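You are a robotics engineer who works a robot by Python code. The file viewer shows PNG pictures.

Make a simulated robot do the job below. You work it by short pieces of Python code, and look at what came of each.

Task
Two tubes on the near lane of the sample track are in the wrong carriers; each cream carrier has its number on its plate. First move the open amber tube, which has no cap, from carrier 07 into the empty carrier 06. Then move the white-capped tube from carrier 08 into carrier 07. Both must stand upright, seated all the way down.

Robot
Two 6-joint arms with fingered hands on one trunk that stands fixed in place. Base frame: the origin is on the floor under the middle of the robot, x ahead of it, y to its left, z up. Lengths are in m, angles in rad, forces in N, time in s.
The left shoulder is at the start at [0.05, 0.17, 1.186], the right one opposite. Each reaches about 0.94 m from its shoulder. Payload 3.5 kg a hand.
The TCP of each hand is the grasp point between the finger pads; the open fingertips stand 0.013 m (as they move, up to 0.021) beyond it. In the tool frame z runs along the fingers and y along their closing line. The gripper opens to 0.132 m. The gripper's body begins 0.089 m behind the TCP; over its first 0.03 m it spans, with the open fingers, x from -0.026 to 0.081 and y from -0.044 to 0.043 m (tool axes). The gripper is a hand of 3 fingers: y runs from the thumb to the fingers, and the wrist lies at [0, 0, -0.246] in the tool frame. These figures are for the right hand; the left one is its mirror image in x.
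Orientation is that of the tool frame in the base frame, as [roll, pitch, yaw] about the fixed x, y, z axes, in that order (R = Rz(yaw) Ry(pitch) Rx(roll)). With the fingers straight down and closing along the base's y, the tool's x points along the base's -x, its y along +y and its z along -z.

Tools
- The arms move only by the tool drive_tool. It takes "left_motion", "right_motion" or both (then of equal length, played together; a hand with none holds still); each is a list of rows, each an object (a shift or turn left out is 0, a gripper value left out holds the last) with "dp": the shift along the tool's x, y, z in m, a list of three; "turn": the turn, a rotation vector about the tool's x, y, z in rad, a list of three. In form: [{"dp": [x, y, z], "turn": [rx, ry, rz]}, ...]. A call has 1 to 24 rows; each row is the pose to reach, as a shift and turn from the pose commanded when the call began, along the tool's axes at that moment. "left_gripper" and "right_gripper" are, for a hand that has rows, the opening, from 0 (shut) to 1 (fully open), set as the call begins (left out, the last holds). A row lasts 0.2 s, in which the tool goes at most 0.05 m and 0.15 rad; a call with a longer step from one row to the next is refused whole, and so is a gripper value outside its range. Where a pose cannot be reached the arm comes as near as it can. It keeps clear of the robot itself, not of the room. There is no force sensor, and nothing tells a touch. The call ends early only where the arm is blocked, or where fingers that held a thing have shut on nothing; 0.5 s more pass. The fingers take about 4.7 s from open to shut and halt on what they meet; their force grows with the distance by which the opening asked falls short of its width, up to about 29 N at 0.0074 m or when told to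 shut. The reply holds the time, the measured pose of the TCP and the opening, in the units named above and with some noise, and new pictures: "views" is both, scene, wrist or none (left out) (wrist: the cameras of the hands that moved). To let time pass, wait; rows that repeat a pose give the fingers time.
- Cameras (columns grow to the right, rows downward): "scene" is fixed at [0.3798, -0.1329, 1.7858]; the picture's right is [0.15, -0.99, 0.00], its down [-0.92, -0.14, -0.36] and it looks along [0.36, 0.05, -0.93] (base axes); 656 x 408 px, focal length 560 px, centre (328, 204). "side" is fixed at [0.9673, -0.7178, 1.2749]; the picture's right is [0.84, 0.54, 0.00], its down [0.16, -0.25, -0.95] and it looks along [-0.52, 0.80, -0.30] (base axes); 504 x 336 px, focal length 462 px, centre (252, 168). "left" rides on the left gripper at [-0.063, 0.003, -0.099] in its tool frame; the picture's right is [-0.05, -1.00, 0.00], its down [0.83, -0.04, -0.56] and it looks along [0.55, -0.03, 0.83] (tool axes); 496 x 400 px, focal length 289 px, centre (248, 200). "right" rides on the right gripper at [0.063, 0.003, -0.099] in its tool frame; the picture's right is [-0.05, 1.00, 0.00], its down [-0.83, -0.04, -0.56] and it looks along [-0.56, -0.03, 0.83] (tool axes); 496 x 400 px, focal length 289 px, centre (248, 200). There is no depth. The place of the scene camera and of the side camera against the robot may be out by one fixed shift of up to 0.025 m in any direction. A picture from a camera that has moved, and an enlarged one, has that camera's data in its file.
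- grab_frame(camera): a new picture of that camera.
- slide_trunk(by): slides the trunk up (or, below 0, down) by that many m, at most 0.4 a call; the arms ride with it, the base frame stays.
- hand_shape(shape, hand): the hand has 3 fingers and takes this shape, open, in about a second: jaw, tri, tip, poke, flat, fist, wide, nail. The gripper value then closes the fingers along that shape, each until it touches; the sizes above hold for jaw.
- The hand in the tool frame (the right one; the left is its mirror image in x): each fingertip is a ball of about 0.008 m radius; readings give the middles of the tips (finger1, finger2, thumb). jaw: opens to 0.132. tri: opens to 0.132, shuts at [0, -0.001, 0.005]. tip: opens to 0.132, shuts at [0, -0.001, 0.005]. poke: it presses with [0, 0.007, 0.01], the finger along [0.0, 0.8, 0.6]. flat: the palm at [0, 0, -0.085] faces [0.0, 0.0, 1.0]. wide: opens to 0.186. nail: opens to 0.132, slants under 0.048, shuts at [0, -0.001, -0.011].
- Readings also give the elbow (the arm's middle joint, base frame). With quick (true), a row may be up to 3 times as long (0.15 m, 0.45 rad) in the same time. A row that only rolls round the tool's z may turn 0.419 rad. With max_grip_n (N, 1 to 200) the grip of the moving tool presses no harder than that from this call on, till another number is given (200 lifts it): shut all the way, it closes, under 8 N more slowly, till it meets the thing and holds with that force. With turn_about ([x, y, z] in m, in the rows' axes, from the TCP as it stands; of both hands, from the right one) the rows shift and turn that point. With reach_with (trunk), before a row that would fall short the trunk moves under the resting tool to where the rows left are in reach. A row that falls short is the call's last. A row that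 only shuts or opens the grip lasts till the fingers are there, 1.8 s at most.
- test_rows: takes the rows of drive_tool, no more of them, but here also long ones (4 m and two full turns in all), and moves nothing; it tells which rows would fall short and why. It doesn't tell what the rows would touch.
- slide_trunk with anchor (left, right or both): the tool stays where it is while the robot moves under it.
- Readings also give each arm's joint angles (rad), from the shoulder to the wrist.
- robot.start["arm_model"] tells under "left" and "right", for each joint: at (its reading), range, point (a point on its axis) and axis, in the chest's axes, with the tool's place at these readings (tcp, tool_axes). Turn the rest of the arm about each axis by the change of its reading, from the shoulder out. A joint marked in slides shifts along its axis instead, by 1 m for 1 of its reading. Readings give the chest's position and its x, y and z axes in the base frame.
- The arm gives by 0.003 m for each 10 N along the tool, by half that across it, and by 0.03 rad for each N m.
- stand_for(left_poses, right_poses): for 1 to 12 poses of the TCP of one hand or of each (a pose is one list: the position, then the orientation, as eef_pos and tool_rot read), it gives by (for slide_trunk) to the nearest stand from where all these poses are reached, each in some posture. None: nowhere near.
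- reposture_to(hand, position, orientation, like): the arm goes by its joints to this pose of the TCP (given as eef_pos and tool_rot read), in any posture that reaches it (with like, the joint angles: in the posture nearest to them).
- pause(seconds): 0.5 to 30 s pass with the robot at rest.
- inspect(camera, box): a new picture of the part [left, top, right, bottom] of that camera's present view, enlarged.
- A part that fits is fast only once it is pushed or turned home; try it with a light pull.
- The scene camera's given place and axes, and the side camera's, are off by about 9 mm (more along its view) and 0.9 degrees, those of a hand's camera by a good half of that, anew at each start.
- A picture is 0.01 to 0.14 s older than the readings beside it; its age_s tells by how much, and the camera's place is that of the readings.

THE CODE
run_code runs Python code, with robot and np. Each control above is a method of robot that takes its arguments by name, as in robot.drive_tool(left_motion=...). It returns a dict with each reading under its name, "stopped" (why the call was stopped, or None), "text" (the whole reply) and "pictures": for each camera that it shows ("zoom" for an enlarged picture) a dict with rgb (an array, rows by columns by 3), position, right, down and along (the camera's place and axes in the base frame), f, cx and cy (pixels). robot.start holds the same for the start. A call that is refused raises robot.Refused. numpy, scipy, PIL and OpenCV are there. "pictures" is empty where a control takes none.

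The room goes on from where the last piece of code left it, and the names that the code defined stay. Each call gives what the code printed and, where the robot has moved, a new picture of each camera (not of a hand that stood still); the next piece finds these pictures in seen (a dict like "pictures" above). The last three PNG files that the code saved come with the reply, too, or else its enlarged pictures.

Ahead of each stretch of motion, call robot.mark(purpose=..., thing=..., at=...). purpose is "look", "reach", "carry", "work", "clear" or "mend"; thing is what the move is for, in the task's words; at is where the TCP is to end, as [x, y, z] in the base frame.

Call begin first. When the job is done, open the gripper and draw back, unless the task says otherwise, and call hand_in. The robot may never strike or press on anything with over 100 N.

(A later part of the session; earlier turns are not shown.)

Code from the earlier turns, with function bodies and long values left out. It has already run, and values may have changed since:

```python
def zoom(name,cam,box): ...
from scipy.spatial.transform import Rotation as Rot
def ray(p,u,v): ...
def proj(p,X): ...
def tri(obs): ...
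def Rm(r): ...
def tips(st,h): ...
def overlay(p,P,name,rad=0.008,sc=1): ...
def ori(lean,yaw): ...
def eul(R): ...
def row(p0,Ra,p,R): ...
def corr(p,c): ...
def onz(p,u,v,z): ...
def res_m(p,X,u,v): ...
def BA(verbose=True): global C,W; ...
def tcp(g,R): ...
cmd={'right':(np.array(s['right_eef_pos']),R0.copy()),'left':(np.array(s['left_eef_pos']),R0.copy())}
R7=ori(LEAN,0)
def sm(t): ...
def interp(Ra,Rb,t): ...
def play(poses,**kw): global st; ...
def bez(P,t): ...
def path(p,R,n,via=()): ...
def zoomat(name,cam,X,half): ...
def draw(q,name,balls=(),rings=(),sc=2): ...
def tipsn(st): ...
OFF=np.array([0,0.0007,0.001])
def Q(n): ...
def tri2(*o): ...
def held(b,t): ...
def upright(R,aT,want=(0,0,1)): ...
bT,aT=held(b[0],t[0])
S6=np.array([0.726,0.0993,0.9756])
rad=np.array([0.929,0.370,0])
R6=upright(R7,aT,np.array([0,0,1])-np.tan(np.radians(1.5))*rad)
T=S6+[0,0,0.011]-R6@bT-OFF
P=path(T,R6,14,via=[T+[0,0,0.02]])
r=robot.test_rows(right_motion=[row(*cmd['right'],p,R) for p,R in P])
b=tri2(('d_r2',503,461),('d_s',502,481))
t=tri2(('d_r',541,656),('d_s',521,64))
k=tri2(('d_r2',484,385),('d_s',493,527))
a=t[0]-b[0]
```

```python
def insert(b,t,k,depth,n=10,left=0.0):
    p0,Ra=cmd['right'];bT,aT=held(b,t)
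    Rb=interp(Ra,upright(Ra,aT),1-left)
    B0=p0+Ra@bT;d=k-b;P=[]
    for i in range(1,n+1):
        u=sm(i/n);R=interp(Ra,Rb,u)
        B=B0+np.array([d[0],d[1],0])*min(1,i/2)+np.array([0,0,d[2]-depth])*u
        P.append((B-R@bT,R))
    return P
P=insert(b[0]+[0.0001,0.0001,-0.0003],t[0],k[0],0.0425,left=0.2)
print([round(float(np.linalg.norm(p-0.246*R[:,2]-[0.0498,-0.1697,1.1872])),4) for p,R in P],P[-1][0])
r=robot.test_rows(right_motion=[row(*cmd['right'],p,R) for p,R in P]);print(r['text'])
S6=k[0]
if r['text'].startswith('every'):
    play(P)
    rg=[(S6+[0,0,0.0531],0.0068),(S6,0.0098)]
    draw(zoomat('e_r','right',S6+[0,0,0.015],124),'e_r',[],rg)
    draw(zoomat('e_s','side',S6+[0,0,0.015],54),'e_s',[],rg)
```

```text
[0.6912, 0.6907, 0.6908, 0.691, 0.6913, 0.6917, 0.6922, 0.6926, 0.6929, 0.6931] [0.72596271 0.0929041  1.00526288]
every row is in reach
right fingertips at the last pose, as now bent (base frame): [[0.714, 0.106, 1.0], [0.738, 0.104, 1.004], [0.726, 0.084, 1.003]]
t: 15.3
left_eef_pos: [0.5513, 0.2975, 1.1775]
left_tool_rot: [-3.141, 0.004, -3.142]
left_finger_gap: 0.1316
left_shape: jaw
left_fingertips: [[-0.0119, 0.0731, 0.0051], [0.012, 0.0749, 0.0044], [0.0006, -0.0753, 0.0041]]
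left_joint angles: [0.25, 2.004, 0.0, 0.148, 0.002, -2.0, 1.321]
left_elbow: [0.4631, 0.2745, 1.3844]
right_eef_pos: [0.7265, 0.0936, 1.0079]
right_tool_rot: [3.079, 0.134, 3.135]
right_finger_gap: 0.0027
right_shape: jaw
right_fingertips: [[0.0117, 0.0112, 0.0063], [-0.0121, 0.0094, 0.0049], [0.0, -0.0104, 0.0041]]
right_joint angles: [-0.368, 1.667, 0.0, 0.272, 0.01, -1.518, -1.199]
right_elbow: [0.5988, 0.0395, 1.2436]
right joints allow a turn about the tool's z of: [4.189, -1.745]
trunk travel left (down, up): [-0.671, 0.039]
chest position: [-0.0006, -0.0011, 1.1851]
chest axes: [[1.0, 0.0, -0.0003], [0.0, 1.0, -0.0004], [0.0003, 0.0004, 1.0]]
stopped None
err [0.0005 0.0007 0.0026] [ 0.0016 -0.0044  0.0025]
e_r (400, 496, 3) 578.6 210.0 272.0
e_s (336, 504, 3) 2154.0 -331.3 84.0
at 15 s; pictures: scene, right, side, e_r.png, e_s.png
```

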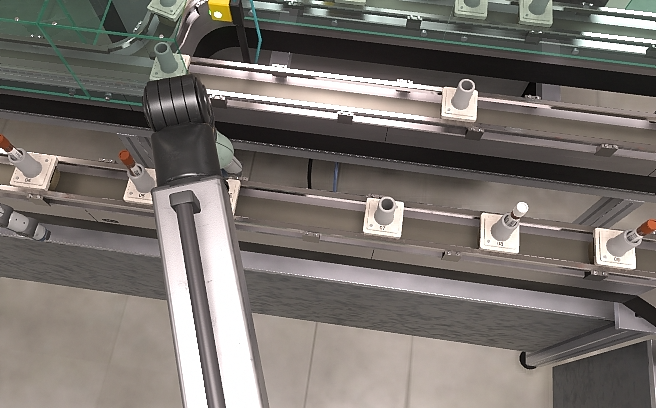

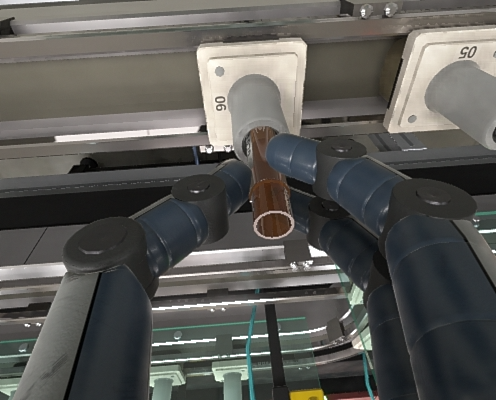

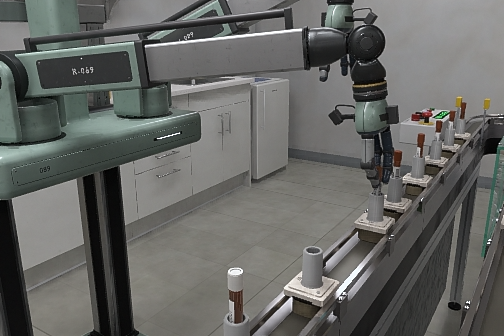

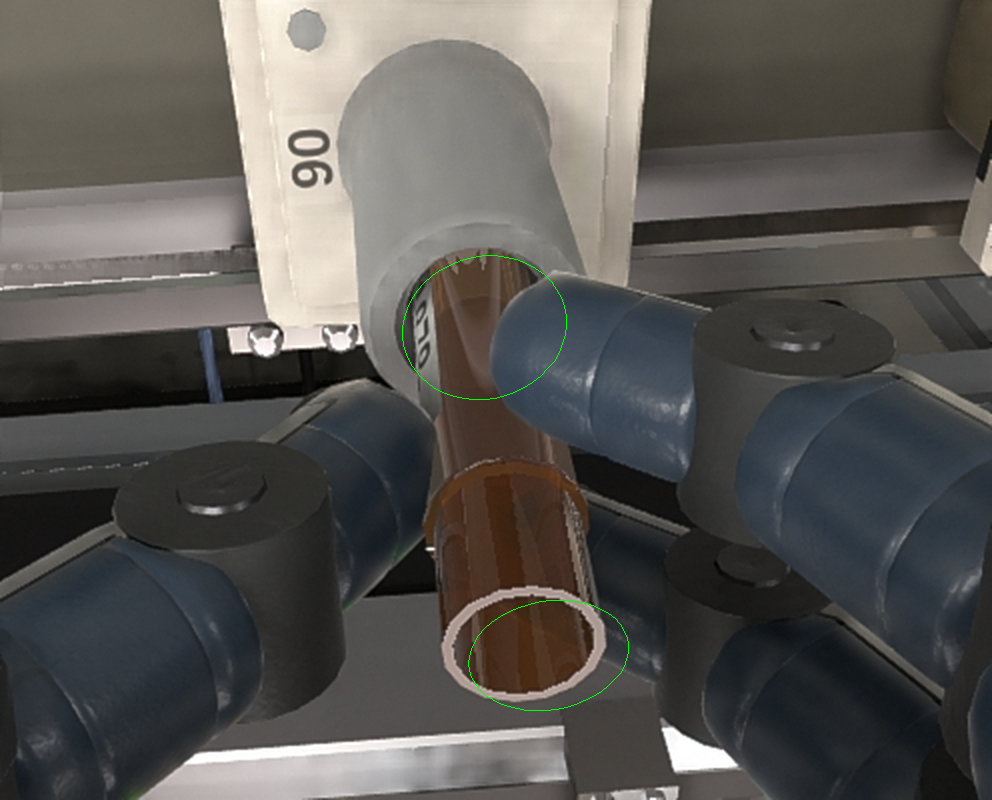

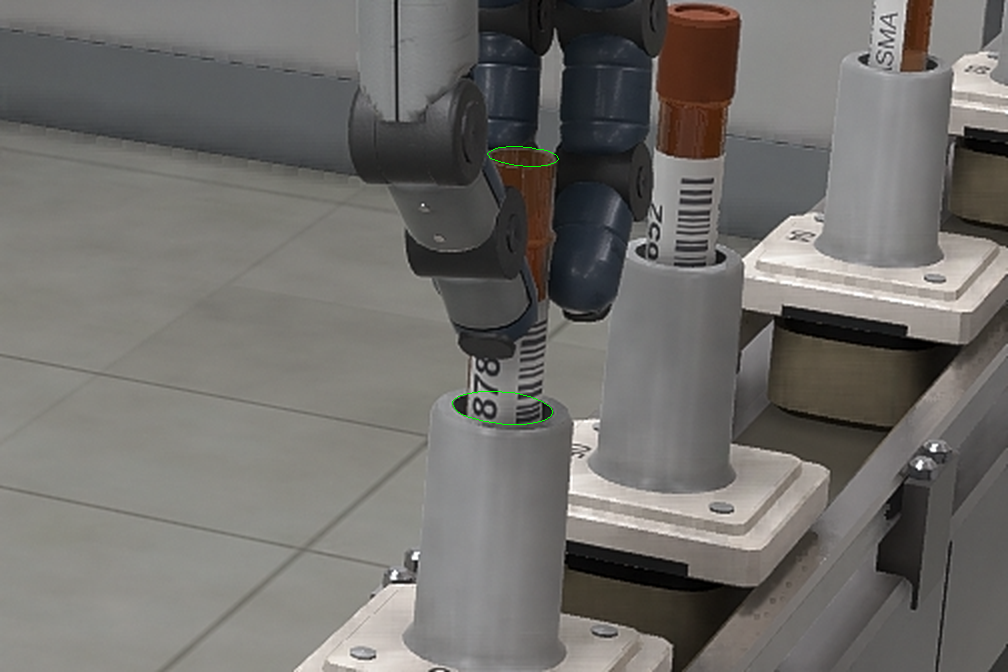

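```python
robot.mark(purpose='clear',thing='open amber tube in carrier 06',at=(cmd['right'][0]+[0,0,0.055]).tolist())
play([cmd['right']],right_gripper=0.26)
draw(zoomat('f_r','right',S6+[0,0,0.015],124),'f_r',[],rg)
draw(zoomat('f_s','side',S6+[0,0,0.015],54),'f_s',[],rg)
draw(zoomat('f_s8','side',W['sock08']+[0,0,0.03],60),'f_s8',[],[(W['cap08'],0.008),(W['sock08'],0.0098)])
```

```text
t: 16.4
left_eef_pos: [0.5513, 0.2975, 1.1775]
left_tool_rot: [-3.141, 0.004, -3.142]
left_finger_gap: 0.1316
left_shape: jaw
left_fingertips: [[-0.0119, 0.0731, 0.0051], [0.012, 0.0749, 0.0044], [0.0006, -0.0753, 0.0041]]
left_joint angles: [0.25, 2.004, 0.0, 0.148, 0.002, -2.0, 1.321]
left_elbow: [0.4631, 0.2745, 1.3844]
right_eef_pos: [0.7265, 0.0936, 1.0079]
right_tool_rot: [3.079, 0.134, 3.133]
right_finger_gap: 0.0365
right_shape: jaw
right_fingertips: [[0.0117, 0.026, 0.0053], [-0.0119, 0.0254, 0.0051], [0.0002, -0.0267, 0.0041]]
right_joint angles: [-0.368, 1.667, 0.0, 0.272, 0.01, -1.518, -1.199]
right_elbow: [0.6, 0.0454, 1.2419]
right joints allow a turn about the tool's z of: [4.189, -1.745]
trunk travel left (down, up): [-0.671, 0.039]
chest position: [-0.0007, -0.0011, 1.1851]
chest axes: [[1.0, 0.0, -0.0003], [0.0, 1.0, -0.0004], [0.0003, 0.0004, 1.0]]
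stopped None
err [0.0005 0.0007 0.0026] [ 0.0016 -0.0044  0.0005]
f_r (400, 496, 3) 578.6 210.0 272.0
f_s (336, 504, 3) 2154.0 -331.3 84.0
f_s8 (336, 504, 3) 1938.6 319.2 -357.0
at 17 s; pictures: scene, right, side, f_r.png, f_s.png, f_s8.png
```

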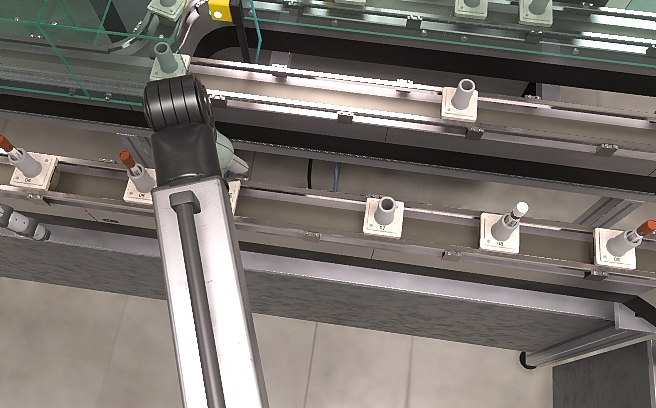

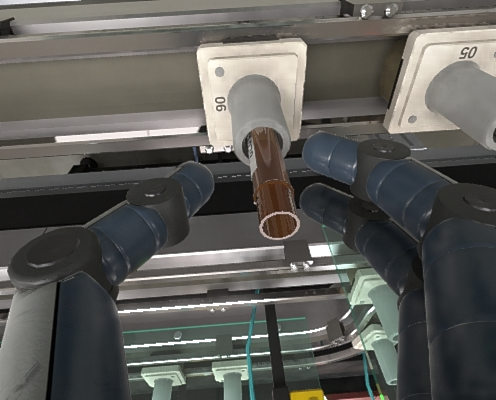

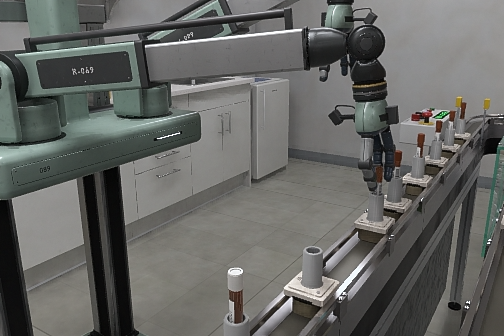

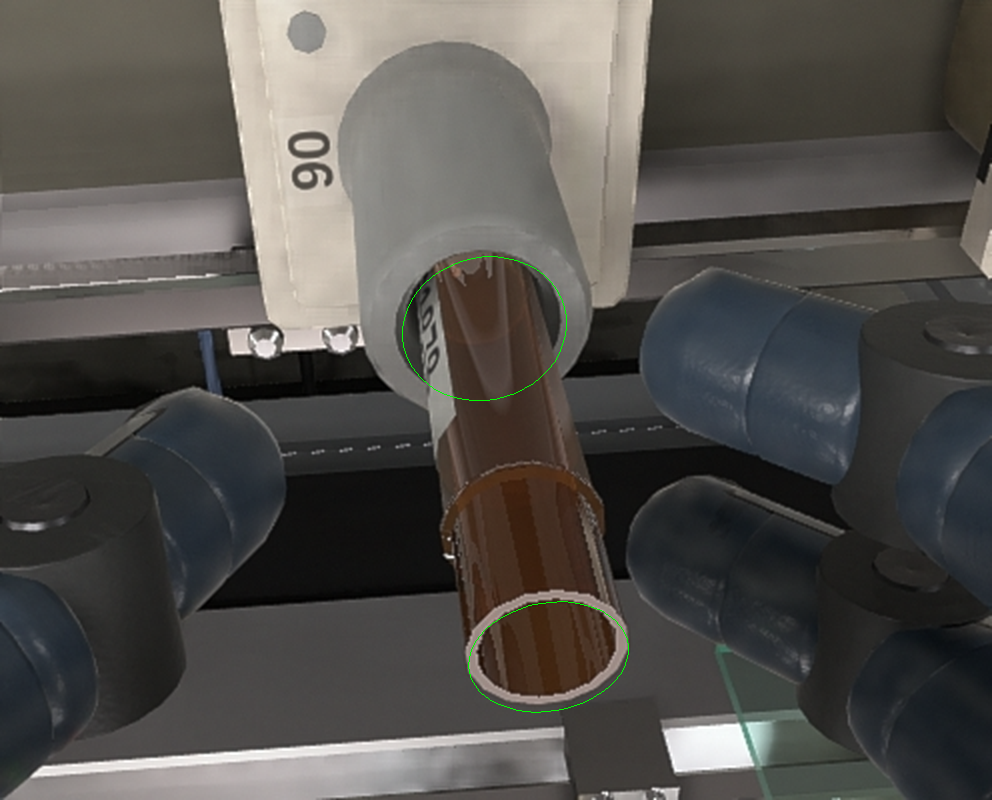

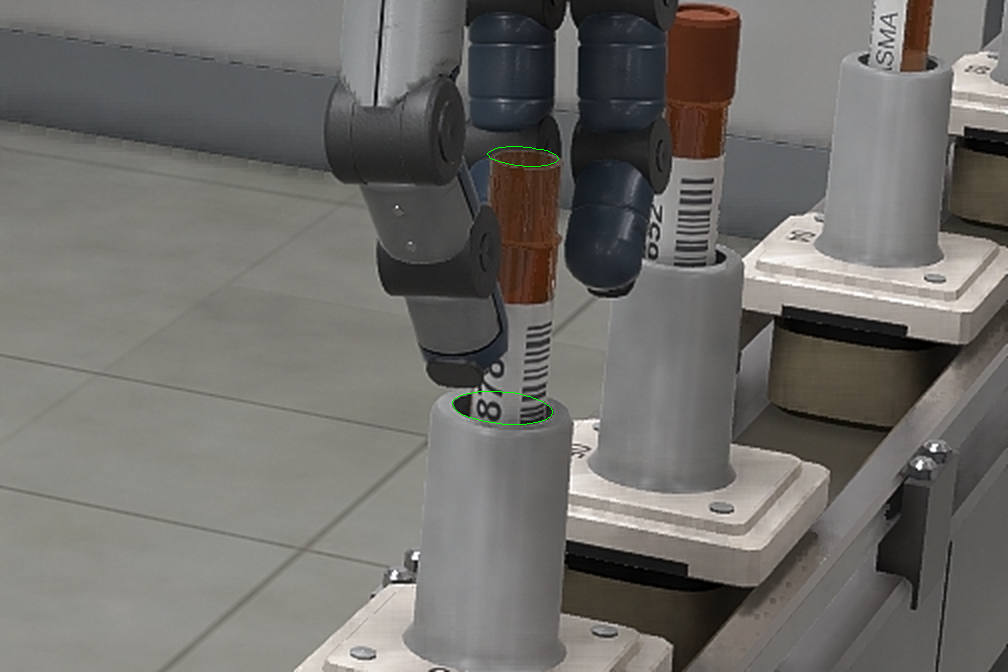

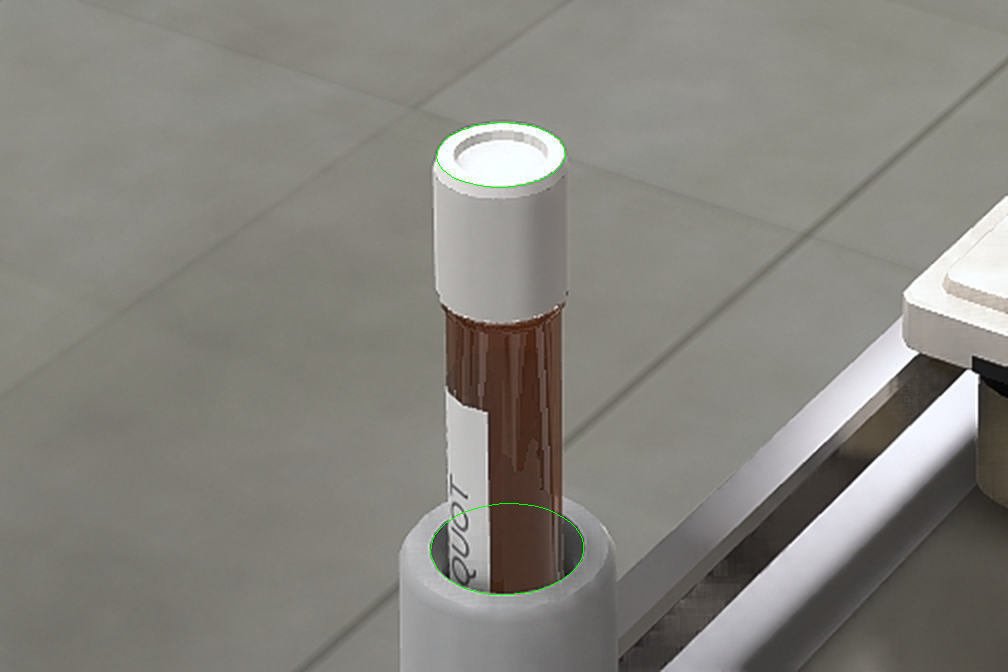

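```python
G=np.array([0,0.0045,0.005]);R8=ori(7,0);OFF=np.array([0,0.0007,0.0015])
g8=np.array([0.7267,-0.3669,1.001]);T=tcp(g8-OFF,R8)
p0,Ra=cmd['right'];P=[]
cl=lambda x:min(1,max(0,x))
for i in range(1,25):
    u=sm(cl((i-3)/15.5));up=sm(cl(i/5));dn=sm(cl((i-18)/6))
    p=p0+(T-p0)*u+np.array([0,0,0.06*(up-dn)])
    R=Rot.from_euler('y',-1.3*up*(1-u),degrees=True).as_matrix()@interp(Ra,R8,u)
    P.append((p,R))
print([round(float(np.linalg.norm(p-0.246*R[:,2]-[0.0498,-0.1697,1.1872])),4) for p,R in P])
r=robot.test_rows(right_motion=[row(*cmd['right'],p,R) for p,R in P]);print(r['text'])
if r['text'].startswith('every'):
    robot.mark(purpose='reach',thing='white-capped tube in carrier 08',at=T.tolist())
    play(P)
    rg=[(W['cap08'],0.008),(W['sock08'],0.0098),(np.array(st['right_eef_pos'])+R8@G,0.0073)]
    draw(zoomat('g_r','right',g8,124),'g_r',tips(st,'right'),rg)
    draw(zoomat('g_s','side',g8,90),'g_s',tips(st,'right'),rg)
```

```text
[0.6931, 0.6934, 0.6942, 0.6934, 0.689, 0.682, 0.674, 0.6663, 0.6599, 0.6557, 0.6542, 0.6555, 0.6595, 0.6653, 0.6722, 0.679, 0.6845, 0.6876, 0.6873, 0.6855, 0.6834, 0.6816, 0.6805, 0.68]
every row is in reach
right fingertips at the last pose, as now bent (base frame): [[0.714, -0.347, 1.0], [0.738, -0.346, 1.003], [0.726, -0.399, 1.003]]
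t: 21.8
left_eef_pos: [0.5513, 0.2969, 1.1777]
left_tool_rot: [-3.141, 0.004, -3.142]
left_finger_gap: 0.1316
left_shape: jaw
left_fingertips: [[-0.0119, 0.0731, 0.0051], [0.012, 0.0749, 0.0044], [0.0006, -0.0753, 0.0041]]
left_joint angles: [0.25, 2.004, 0.0, 0.148, 0.002, -2.0, 1.321]
left_elbow: [0.4631, 0.2745, 1.3844]
right_eef_pos: [0.7261, -0.3703, 1.0073]
right_tool_rot: [-3.14, 0.12, 3.138]
right_finger_gap: 0.0357
right_shape: jaw
right_fingertips: [[0.012, 0.0249, 0.0052], [-0.0119, 0.0254, 0.0051], [0.0002, -0.0267, 0.0041]]
right_joint angles: [0.3, 1.669, 0.0, 0.26, 0.035, -1.553, -1.868]
right_elbow: [0.6009, -0.3432, 1.2457]
right joints allow a turn about the tool's z of: [4.887, -1.047]
trunk travel left (down, up): [-0.671, 0.039]
chest position: [0.0017, -0.0001, 1.1853]
chest axes: [[1.0, 0.0, -0.0003], [0.0, 1.0, 0.0001], [0.0003, -0.0001, 1.0]]
stopped None
err [0.     0.0018 0.0028] [-0.0016  0.0022 -0.0038]
g_r (400, 496, 3) 578.6 216.0 246.0
g_s (336, 504, 3) 1292.4 299.6 -134.4
at 22 s; pictures: scene, right, side, g_r.png, g_s.png
```

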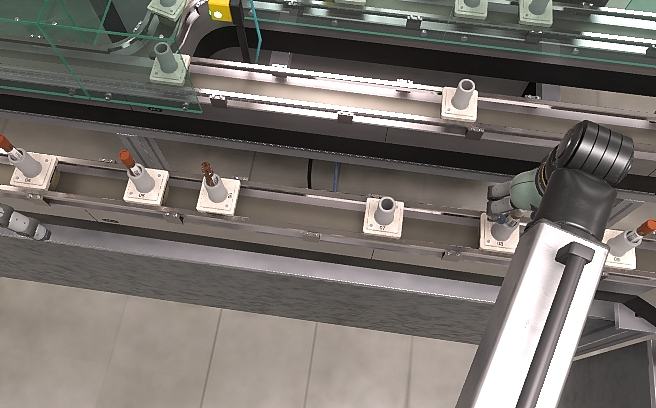

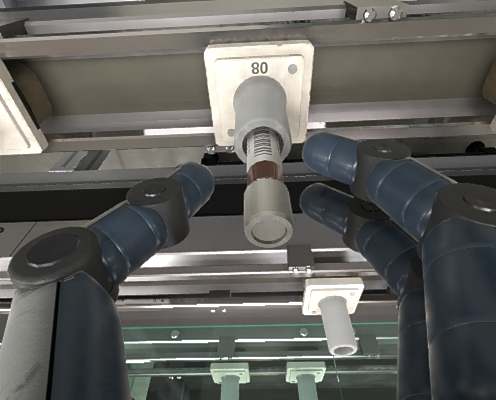

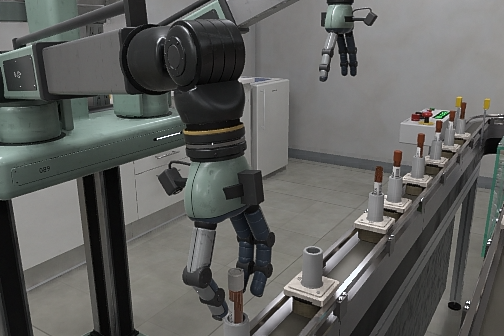

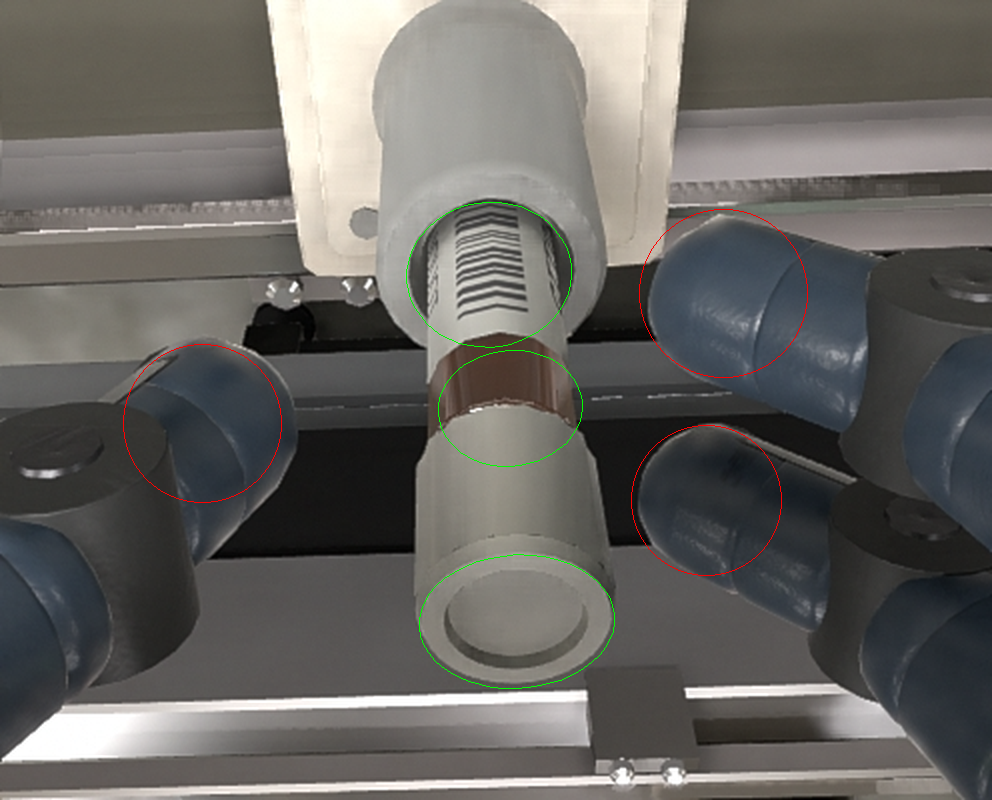

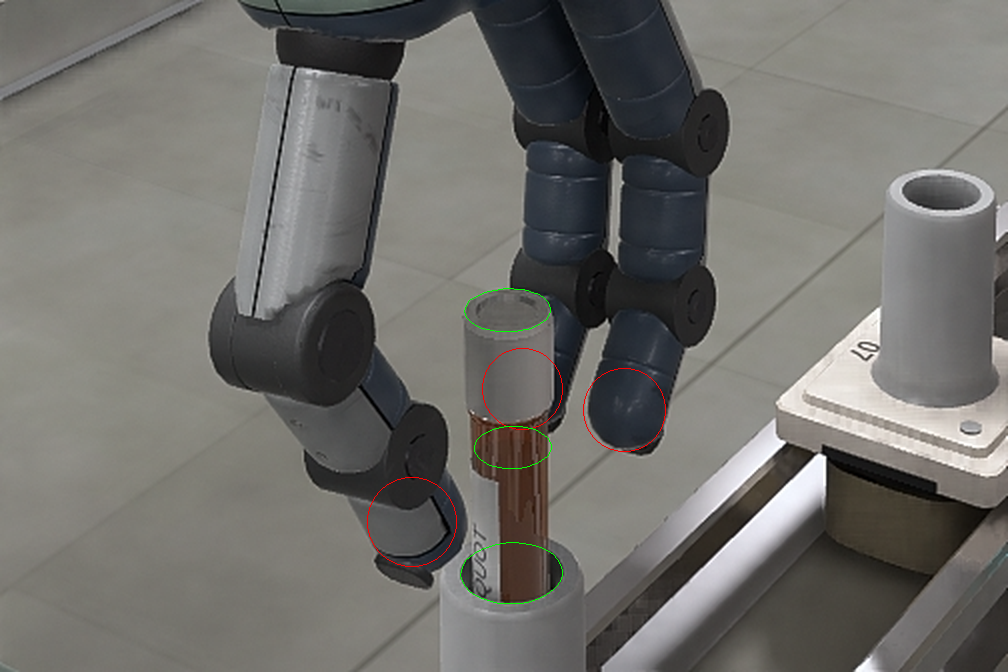

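```python
play([cmd['right']],right_gripper=0,max_grip_n=8)
rg=[(W['cap08'],0.008),(W['sock08'],0.0098)]
draw(zoomat('h_r','right',g8,124),'h_r',[],rg)
draw(zoomat('h_s','side',g8,90),'h_s',[],rg)
draw(zoomat('h_s7','side',W['sock07'],42),'h_s7',[],[(W['sock07'],0.0098)])
```

```text
t: 24.3
left_eef_pos: [0.5513, 0.2969, 1.1777]
left_tool_rot: [-3.141, 0.004, -3.142]
left_finger_gap: 0.1316
left_shape: jaw
left_fingertips: [[-0.0119, 0.0731, 0.0051], [0.012, 0.0749, 0.0044], [0.0006, -0.0753, 0.0041]]
left_joint angles: [0.25, 2.004, 0.0, 0.148, 0.002, -2.0, 1.321]
left_elbow: [0.4631, 0.2745, 1.3844]
right_eef_pos: [0.7261, -0.3702, 1.0071]
right_tool_rot: [-3.14, 0.12, 3.138]
right_finger_gap: 0.0075
right_shape: jaw
right_fingertips: [[0.0121, 0.0116, 0.0057], [-0.012, 0.0107, 0.0053], [0.0002, -0.0112, 0.0043]]
right_joint angles: [0.3, 1.669, 0.0, 0.26, 0.035, -1.553, -1.868]
right_elbow: [0.6009, -0.3432, 1.2457]
right joints allow a turn about the tool's z of: [4.887, -1.047]
trunk travel left (down, up): [-0.671, 0.039]
chest position: [0.0017, -0.0001, 1.1853]
chest axes: [[1.0, 0.0, -0.0003], [0.0, 1.0, 0.0001], [0.0003, -0.0001, 1.0]]
stopped None
err [0.     0.0019 0.0026] [-0.0016  0.0022 -0.0038]
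h_r (400, 496, 3) 578.6 216.0 246.0
h_s (336, 504, 3) 1292.4 299.6 -134.4
h_s7 (336, 504, 3) 2769.5 -114.0 -324.0
at 24 s; pictures: scene, right, side, h_r.png, h_s.png, h_s7.png
```

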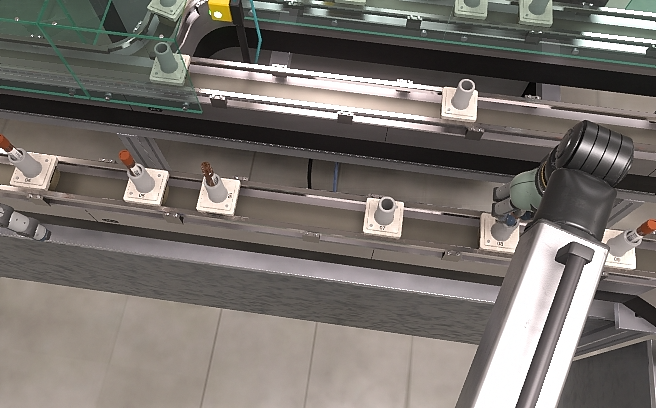

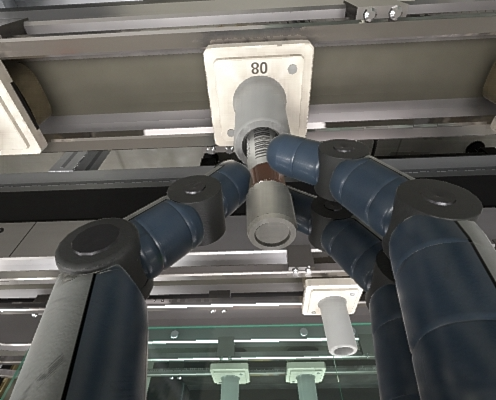

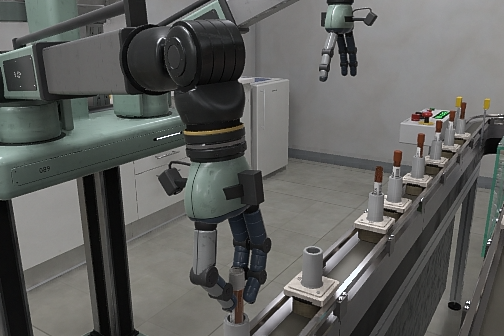

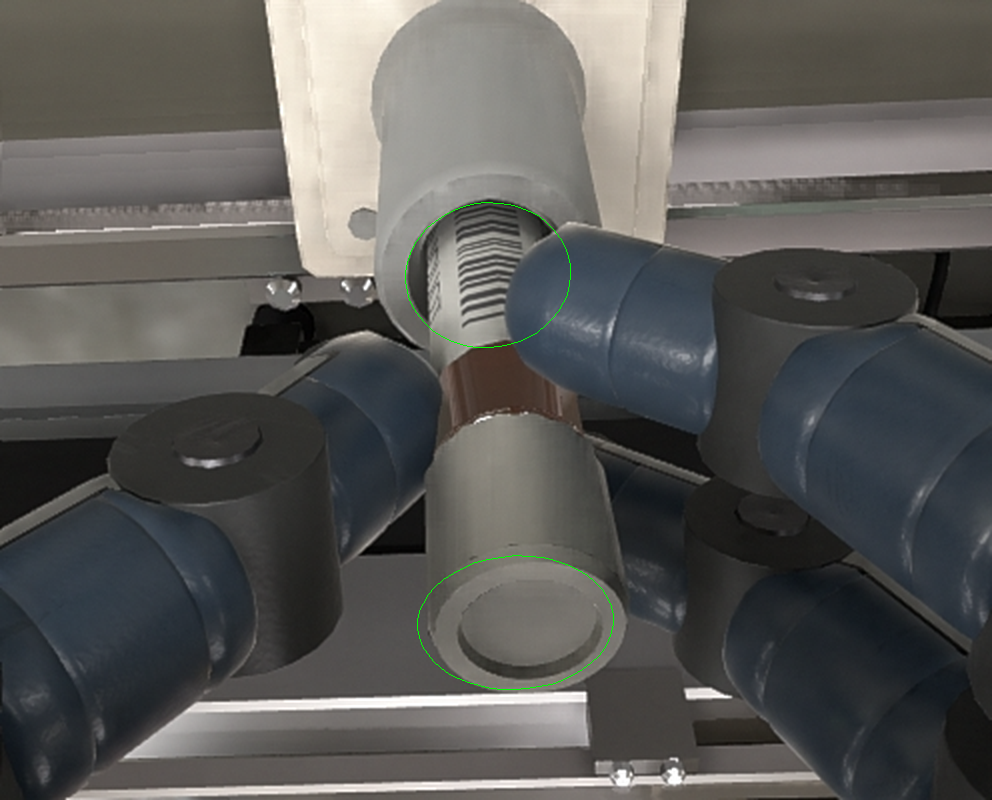

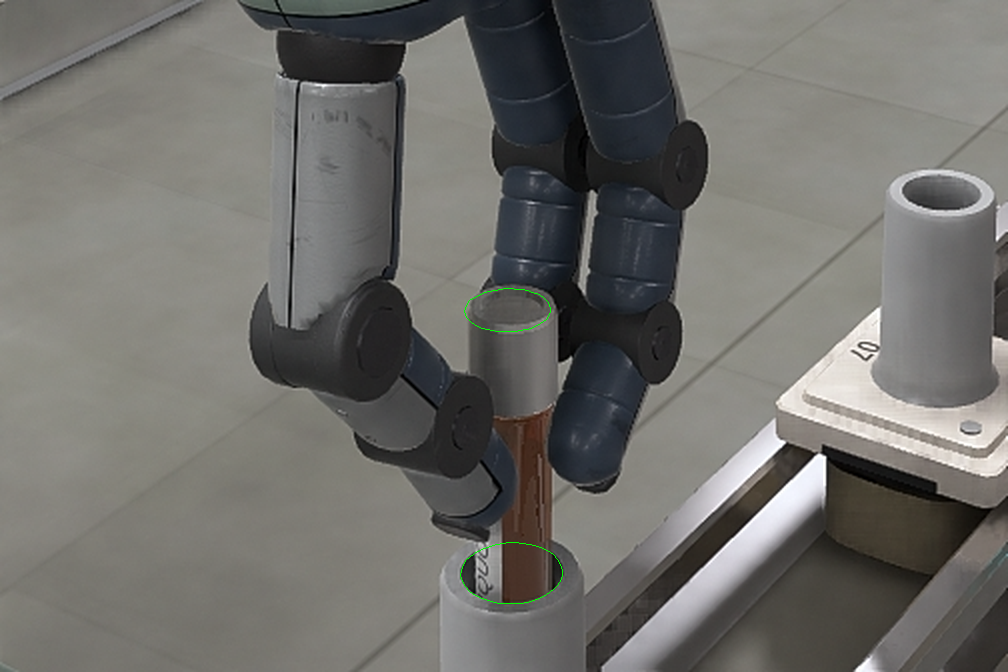

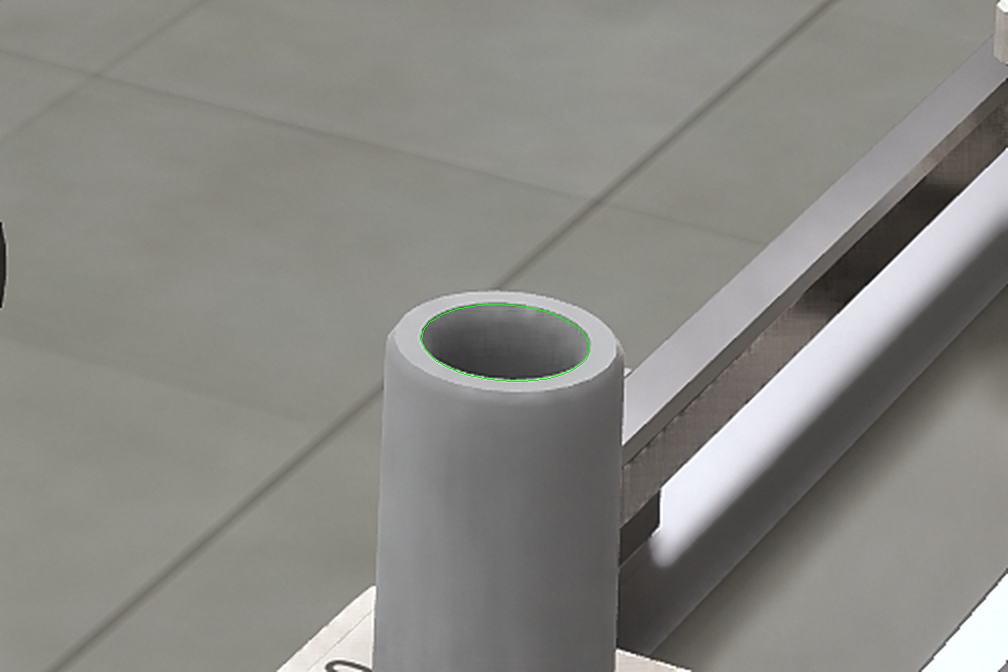

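```python
p0,Ra=cmd['right'];S7=np.array([0.7269,-0.1775,0.9756]);d=np.array([0,S7[1]+0.3670,0]);P=[]
for i in range(1,18):
    P.append((p0+d*sm(cl((i-7)/10))+[0,0,0.068*sm(cl(i/8))-0.014*sm(cl((i-12)/5))],Ra))
r=robot.test_rows(right_motion=[row(*cmd['right'],p,R) for p,R in P]);print(r['text'])
if r['text'].startswith('every'):
    robot.mark(purpose='carry',thing='white-capped tube into carrier 07',at=(p0+d).tolist())
    play(P)
    draw(zoomat('i_r','right',S7+[0,0,0.065],130),'i_r',[],[])
    draw(zoomat('i_s','side',S7+[0,0,0.055],75),'i_s',[],[])
    draw(zoomat('i_r2','right',S7+[0,0,0.005],60),'i_r2',[],[])
```

```text
every row is in reach
right fingertips at the last pose, as now bent (base frame): [[0.714, -0.171, 1.054], [0.738, -0.171, 1.057], [0.726, -0.193, 1.057]]
t: 28.2
left_eef_pos: [0.5513, 0.2972, 1.1776]
left_tool_rot: [-3.141, 0.004, -3.142]
left_finger_gap: 0.1316
left_shape: jaw
left_fingertips: [[-0.0119, 0.0731, 0.0051], [0.012, 0.0749, 0.0044], [0.0006, -0.0753, 0.0041]]
left_joint angles: [0.25, 2.004, 0.0, 0.148, 0.002, -2.0, 1.321]
left_elbow: [0.4631, 0.2745, 1.3844]
right_eef_pos: [0.726, -0.1818, 1.0614]
right_tool_rot: [-3.14, 0.12, 3.138]
right_finger_gap: 0.0062
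right_shape: jaw
right_fingertips: [[0.0117, 0.0107, 0.0042], [-0.0126, 0.0099, 0.0053], [0.0002, -0.0112, 0.0043]]
right_joint angles: [0.017, 1.756, 0.0, 0.237, 0.0, -1.635, -1.585]
right_elbow: [0.5958, -0.181, 1.2897]
right joints allow a turn about the tool's z of: [4.538, -1.396]
trunk travel left (down, up): [-0.671, 0.039]
chest position: [0.0016, 0.0002, 1.1853]
chest axes: [[1.0, 0.0, -0.0003], [0.0, 1.0, -0.0001], [0.0003, 0.0001, 1.0]]
stopped None
err [-0.0001  0.0008  0.0029] [-0.0016  0.0022 -0.0038]
i_r (400, 496, 3) 551.9 213.7 281.1
i_s (336, 504, 3) 1550.9 43.7 13.4
i_r2 (400, 496, 3) 1193.1 194.4 597.9
at 28 s; pictures: scene, right, side, i_r.png, i_s.png, i_r2.png
```

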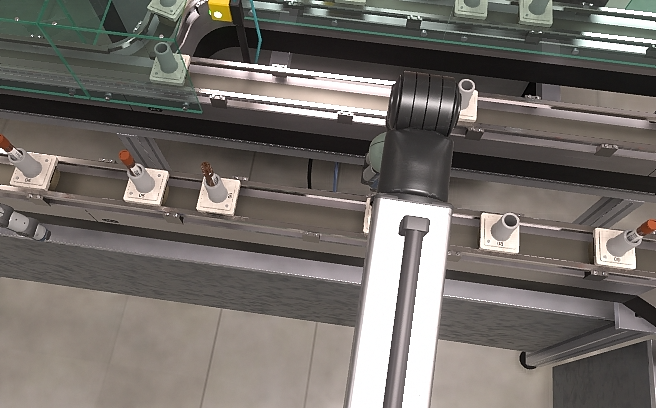

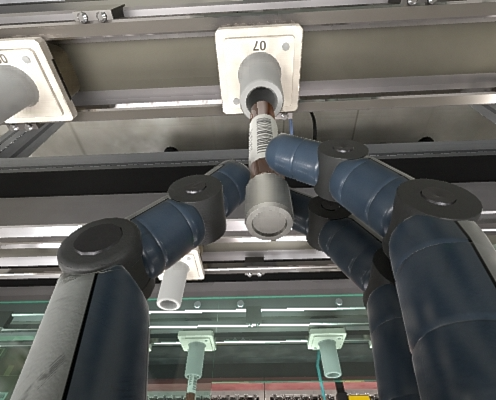

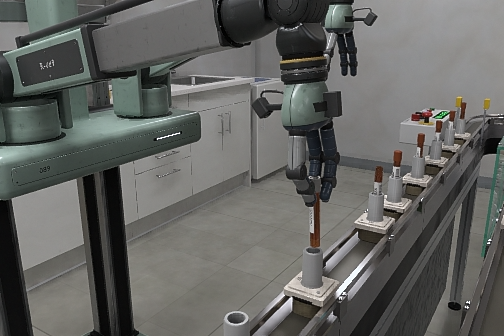

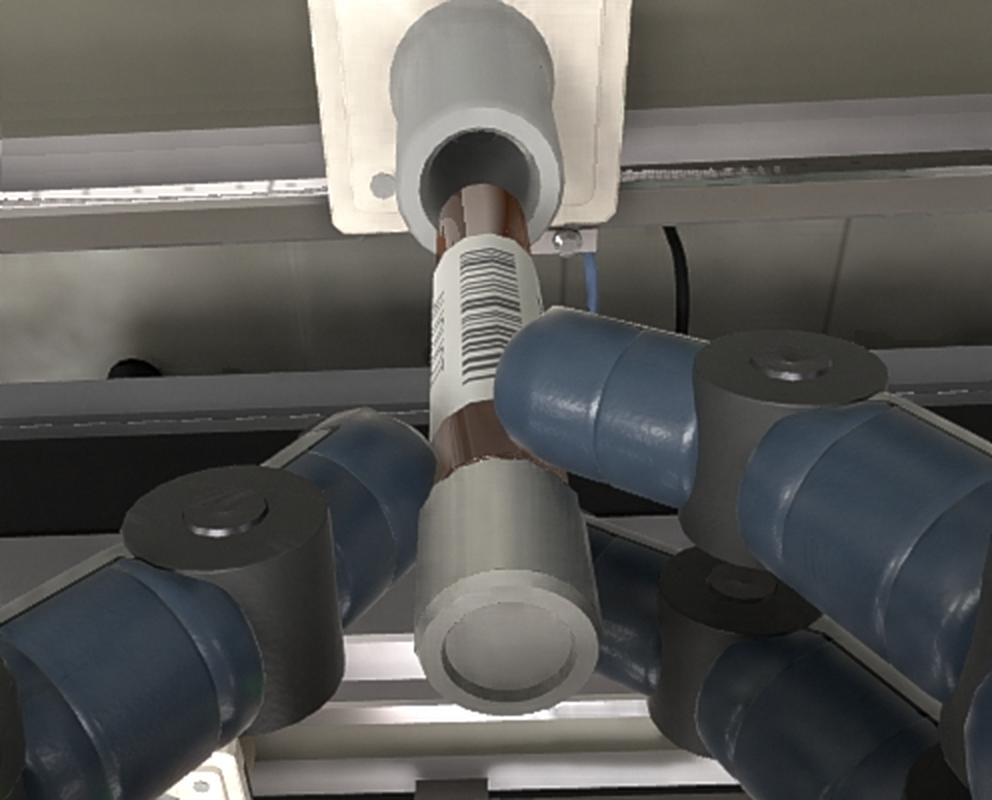

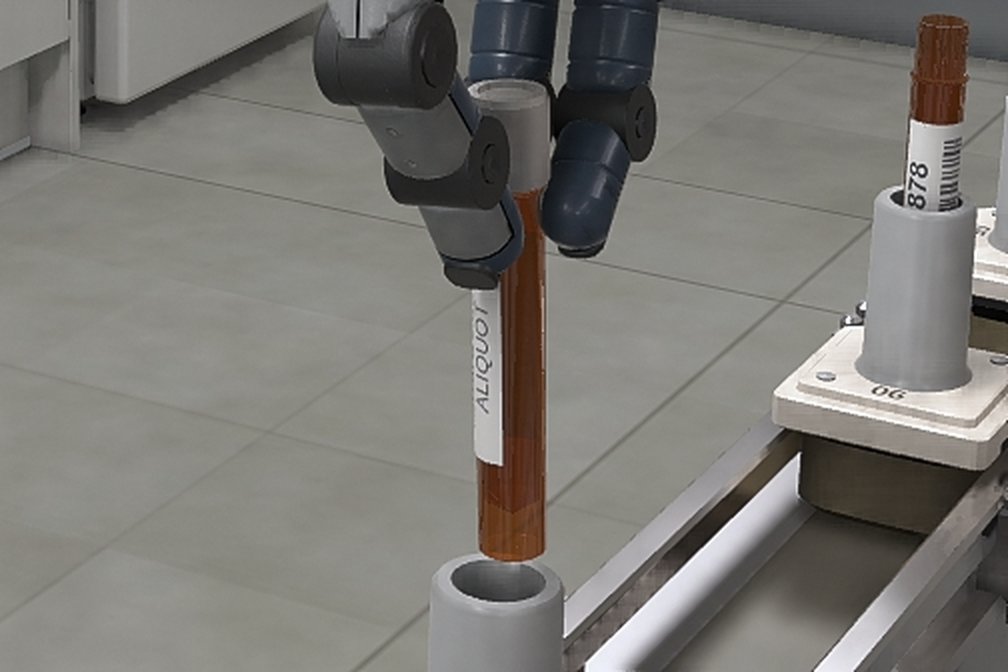

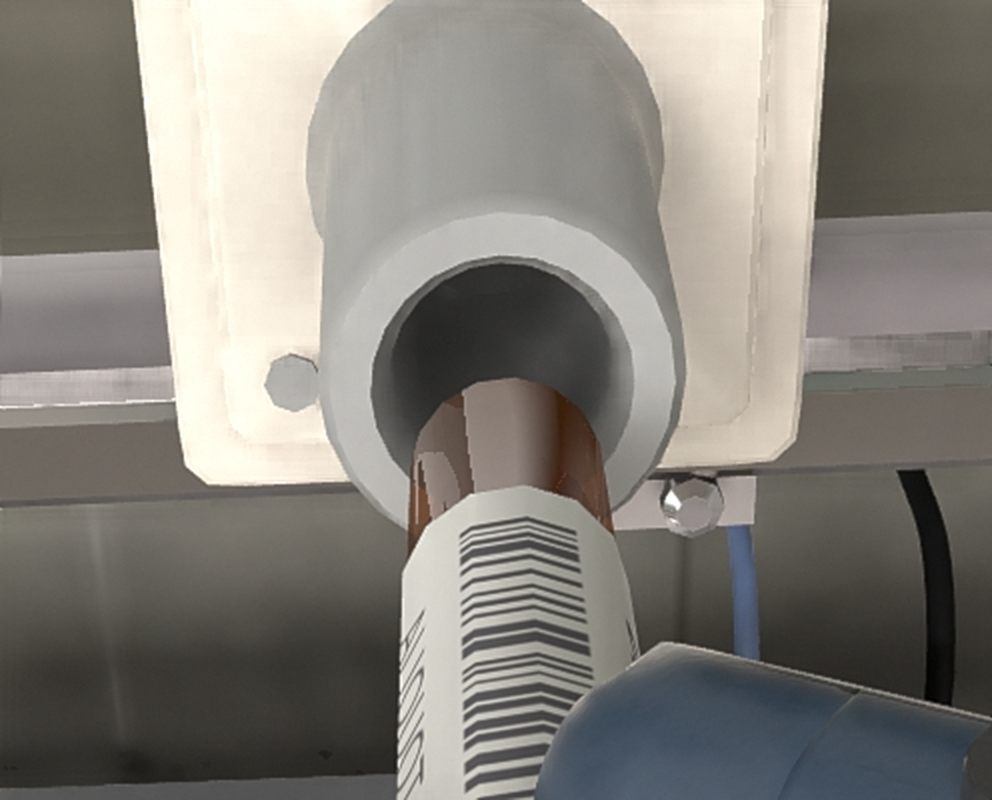

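```python
b=tri2(('i_r2',508,468),('i_s',512,547));t=tri2(('i_r',508,650),('i_s',508,94));k=tri2(('i_r2',503,381),('i_s',498,579))
print(b,t,k,b[0]-k[0]);a=t[0]-b[0];print(np.linalg.norm(a),np.degrees(a[:2]/a[2]))
draw(zoomat('i_s2','side',S7+[0,0,0.01],39),'i_s2',[],[(b[0],0.007),(k[0],0.0098)])
draw(Q('i_r2'),'i_r2',[],[(b[0],0.007),(k[0],0.0098)])
```

```text
(array([ 0.7299, -0.1774,  0.9844]), [0.0002, 0.0002]) (array([ 0.7251, -0.1783,  1.083 ]), [0.0001, 0.0001]) (array([ 0.7268, -0.1774,  0.9761]), [0.0, 0.0]) [0.0031 0.     0.0083]
0.0987208691209715 [-2.78924687 -0.52298379]
i_s2 (336, 504, 3) 2982.5 -142.2 -323.1
at 28 s; pictures: i_s2.png, i_r2.png
```

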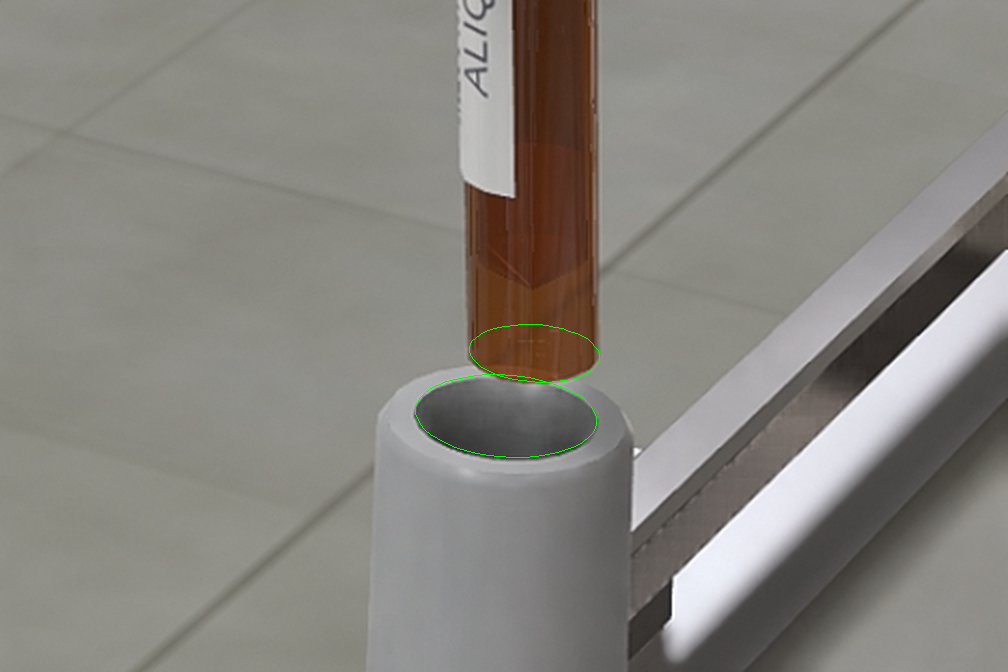

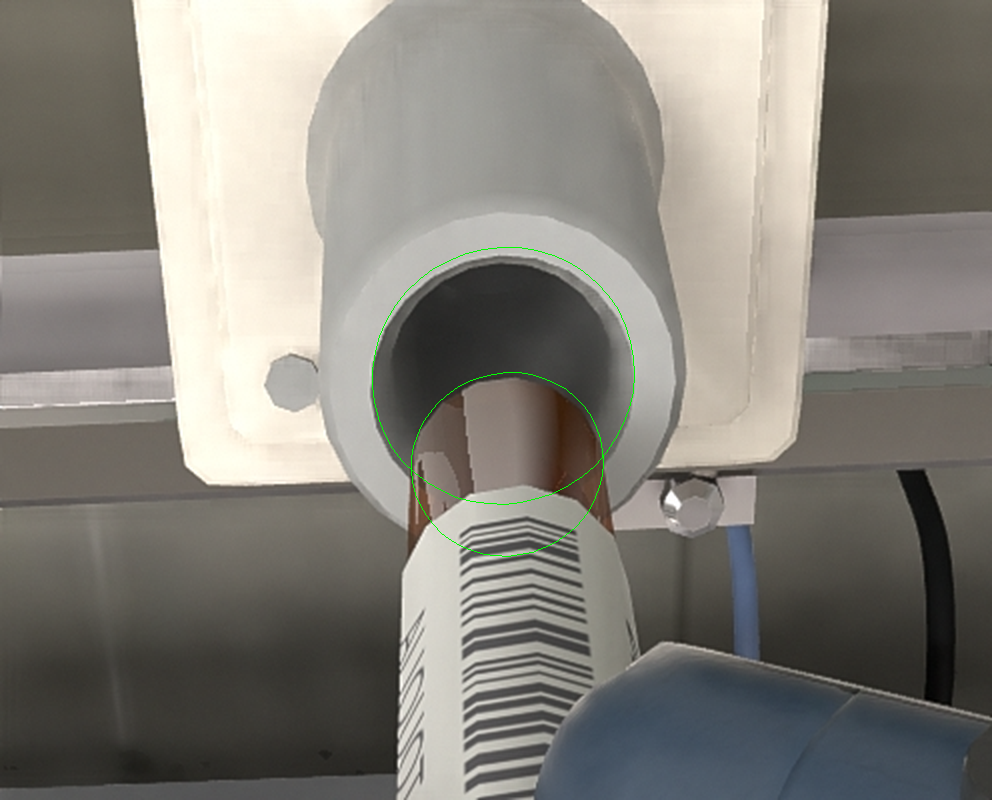

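```python
P=insert(b[0],t[0],k[0],0.0428,n=12)
r=robot.test_rows(right_motion=[row(*cmd['right'],p,R) for p,R in P]);print(r['text'])
if r['text'].startswith('every'):
    play(P)
    rg=[(S7+[0,0,0.0564],0.008),(S7,0.0098)]
    draw(zoomat('j_r','right',S7+[0,0,0.02],124),'j_r',[],rg)
    draw(zoomat('j_s','side',S7+[0,0,0.02],66),'j_s',[],rg)
```

```text
every row is in reach
right fingertips at the last pose, as now bent (base frame): [[0.715, -0.17, 1.005], [0.739, -0.171, 1.005], [0.727, -0.192, 1.006]]
t: 30.9
left_eef_pos: [0.5513, 0.2972, 1.1776]
left_tool_rot: [-3.141, 0.004, -3.142]
left_finger_gap: 0.1316
left_shape: jaw
left_fingertips: [[-0.0119, 0.0731, 0.0051], [0.012, 0.0749, 0.0044], [0.0006, -0.0753, 0.0041]]
left_joint angles: [0.25, 2.004, 0.0, 0.148, 0.002, -2.0, 1.321]
left_elbow: [0.4631, 0.2745, 1.3844]
right_eef_pos: [0.7253, -0.1813, 1.0101]
right_tool_rot: [-3.132, 0.071, 3.139]
right_finger_gap: 0.0062
right_shape: jaw
right_fingertips: [[0.0117, 0.0107, 0.0042], [-0.0126, 0.0099, 0.0053], [0.0002, -0.0112, 0.0043]]
right_joint angles: [0.016, 1.679, 0.0, 0.243, -0.007, -1.606, -1.585]
right_elbow: [0.6098, -0.1783, 1.248]
right joints allow a turn about the tool's z of: [4.538, -1.396]
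trunk travel left (down, up): [-0.671, 0.039]
chest position: [0.0017, 0.0002, 1.1853]
chest axes: [[1.0, 0.0, -0.0003], [0.0, 1.0, -0.0001], [0.0003, 0.0001, 1.0]]
stopped None
err [-0.0014  0.0006  0.0026] [-0.0004  0.0025 -0.0035]
j_r (400, 496, 3) 578.6 210.0 268.0
j_s (336, 504, 3) 1762.4 19.1 -95.5
at 31 s; pictures: scene, right, side, j_r.png, j_s.png
```

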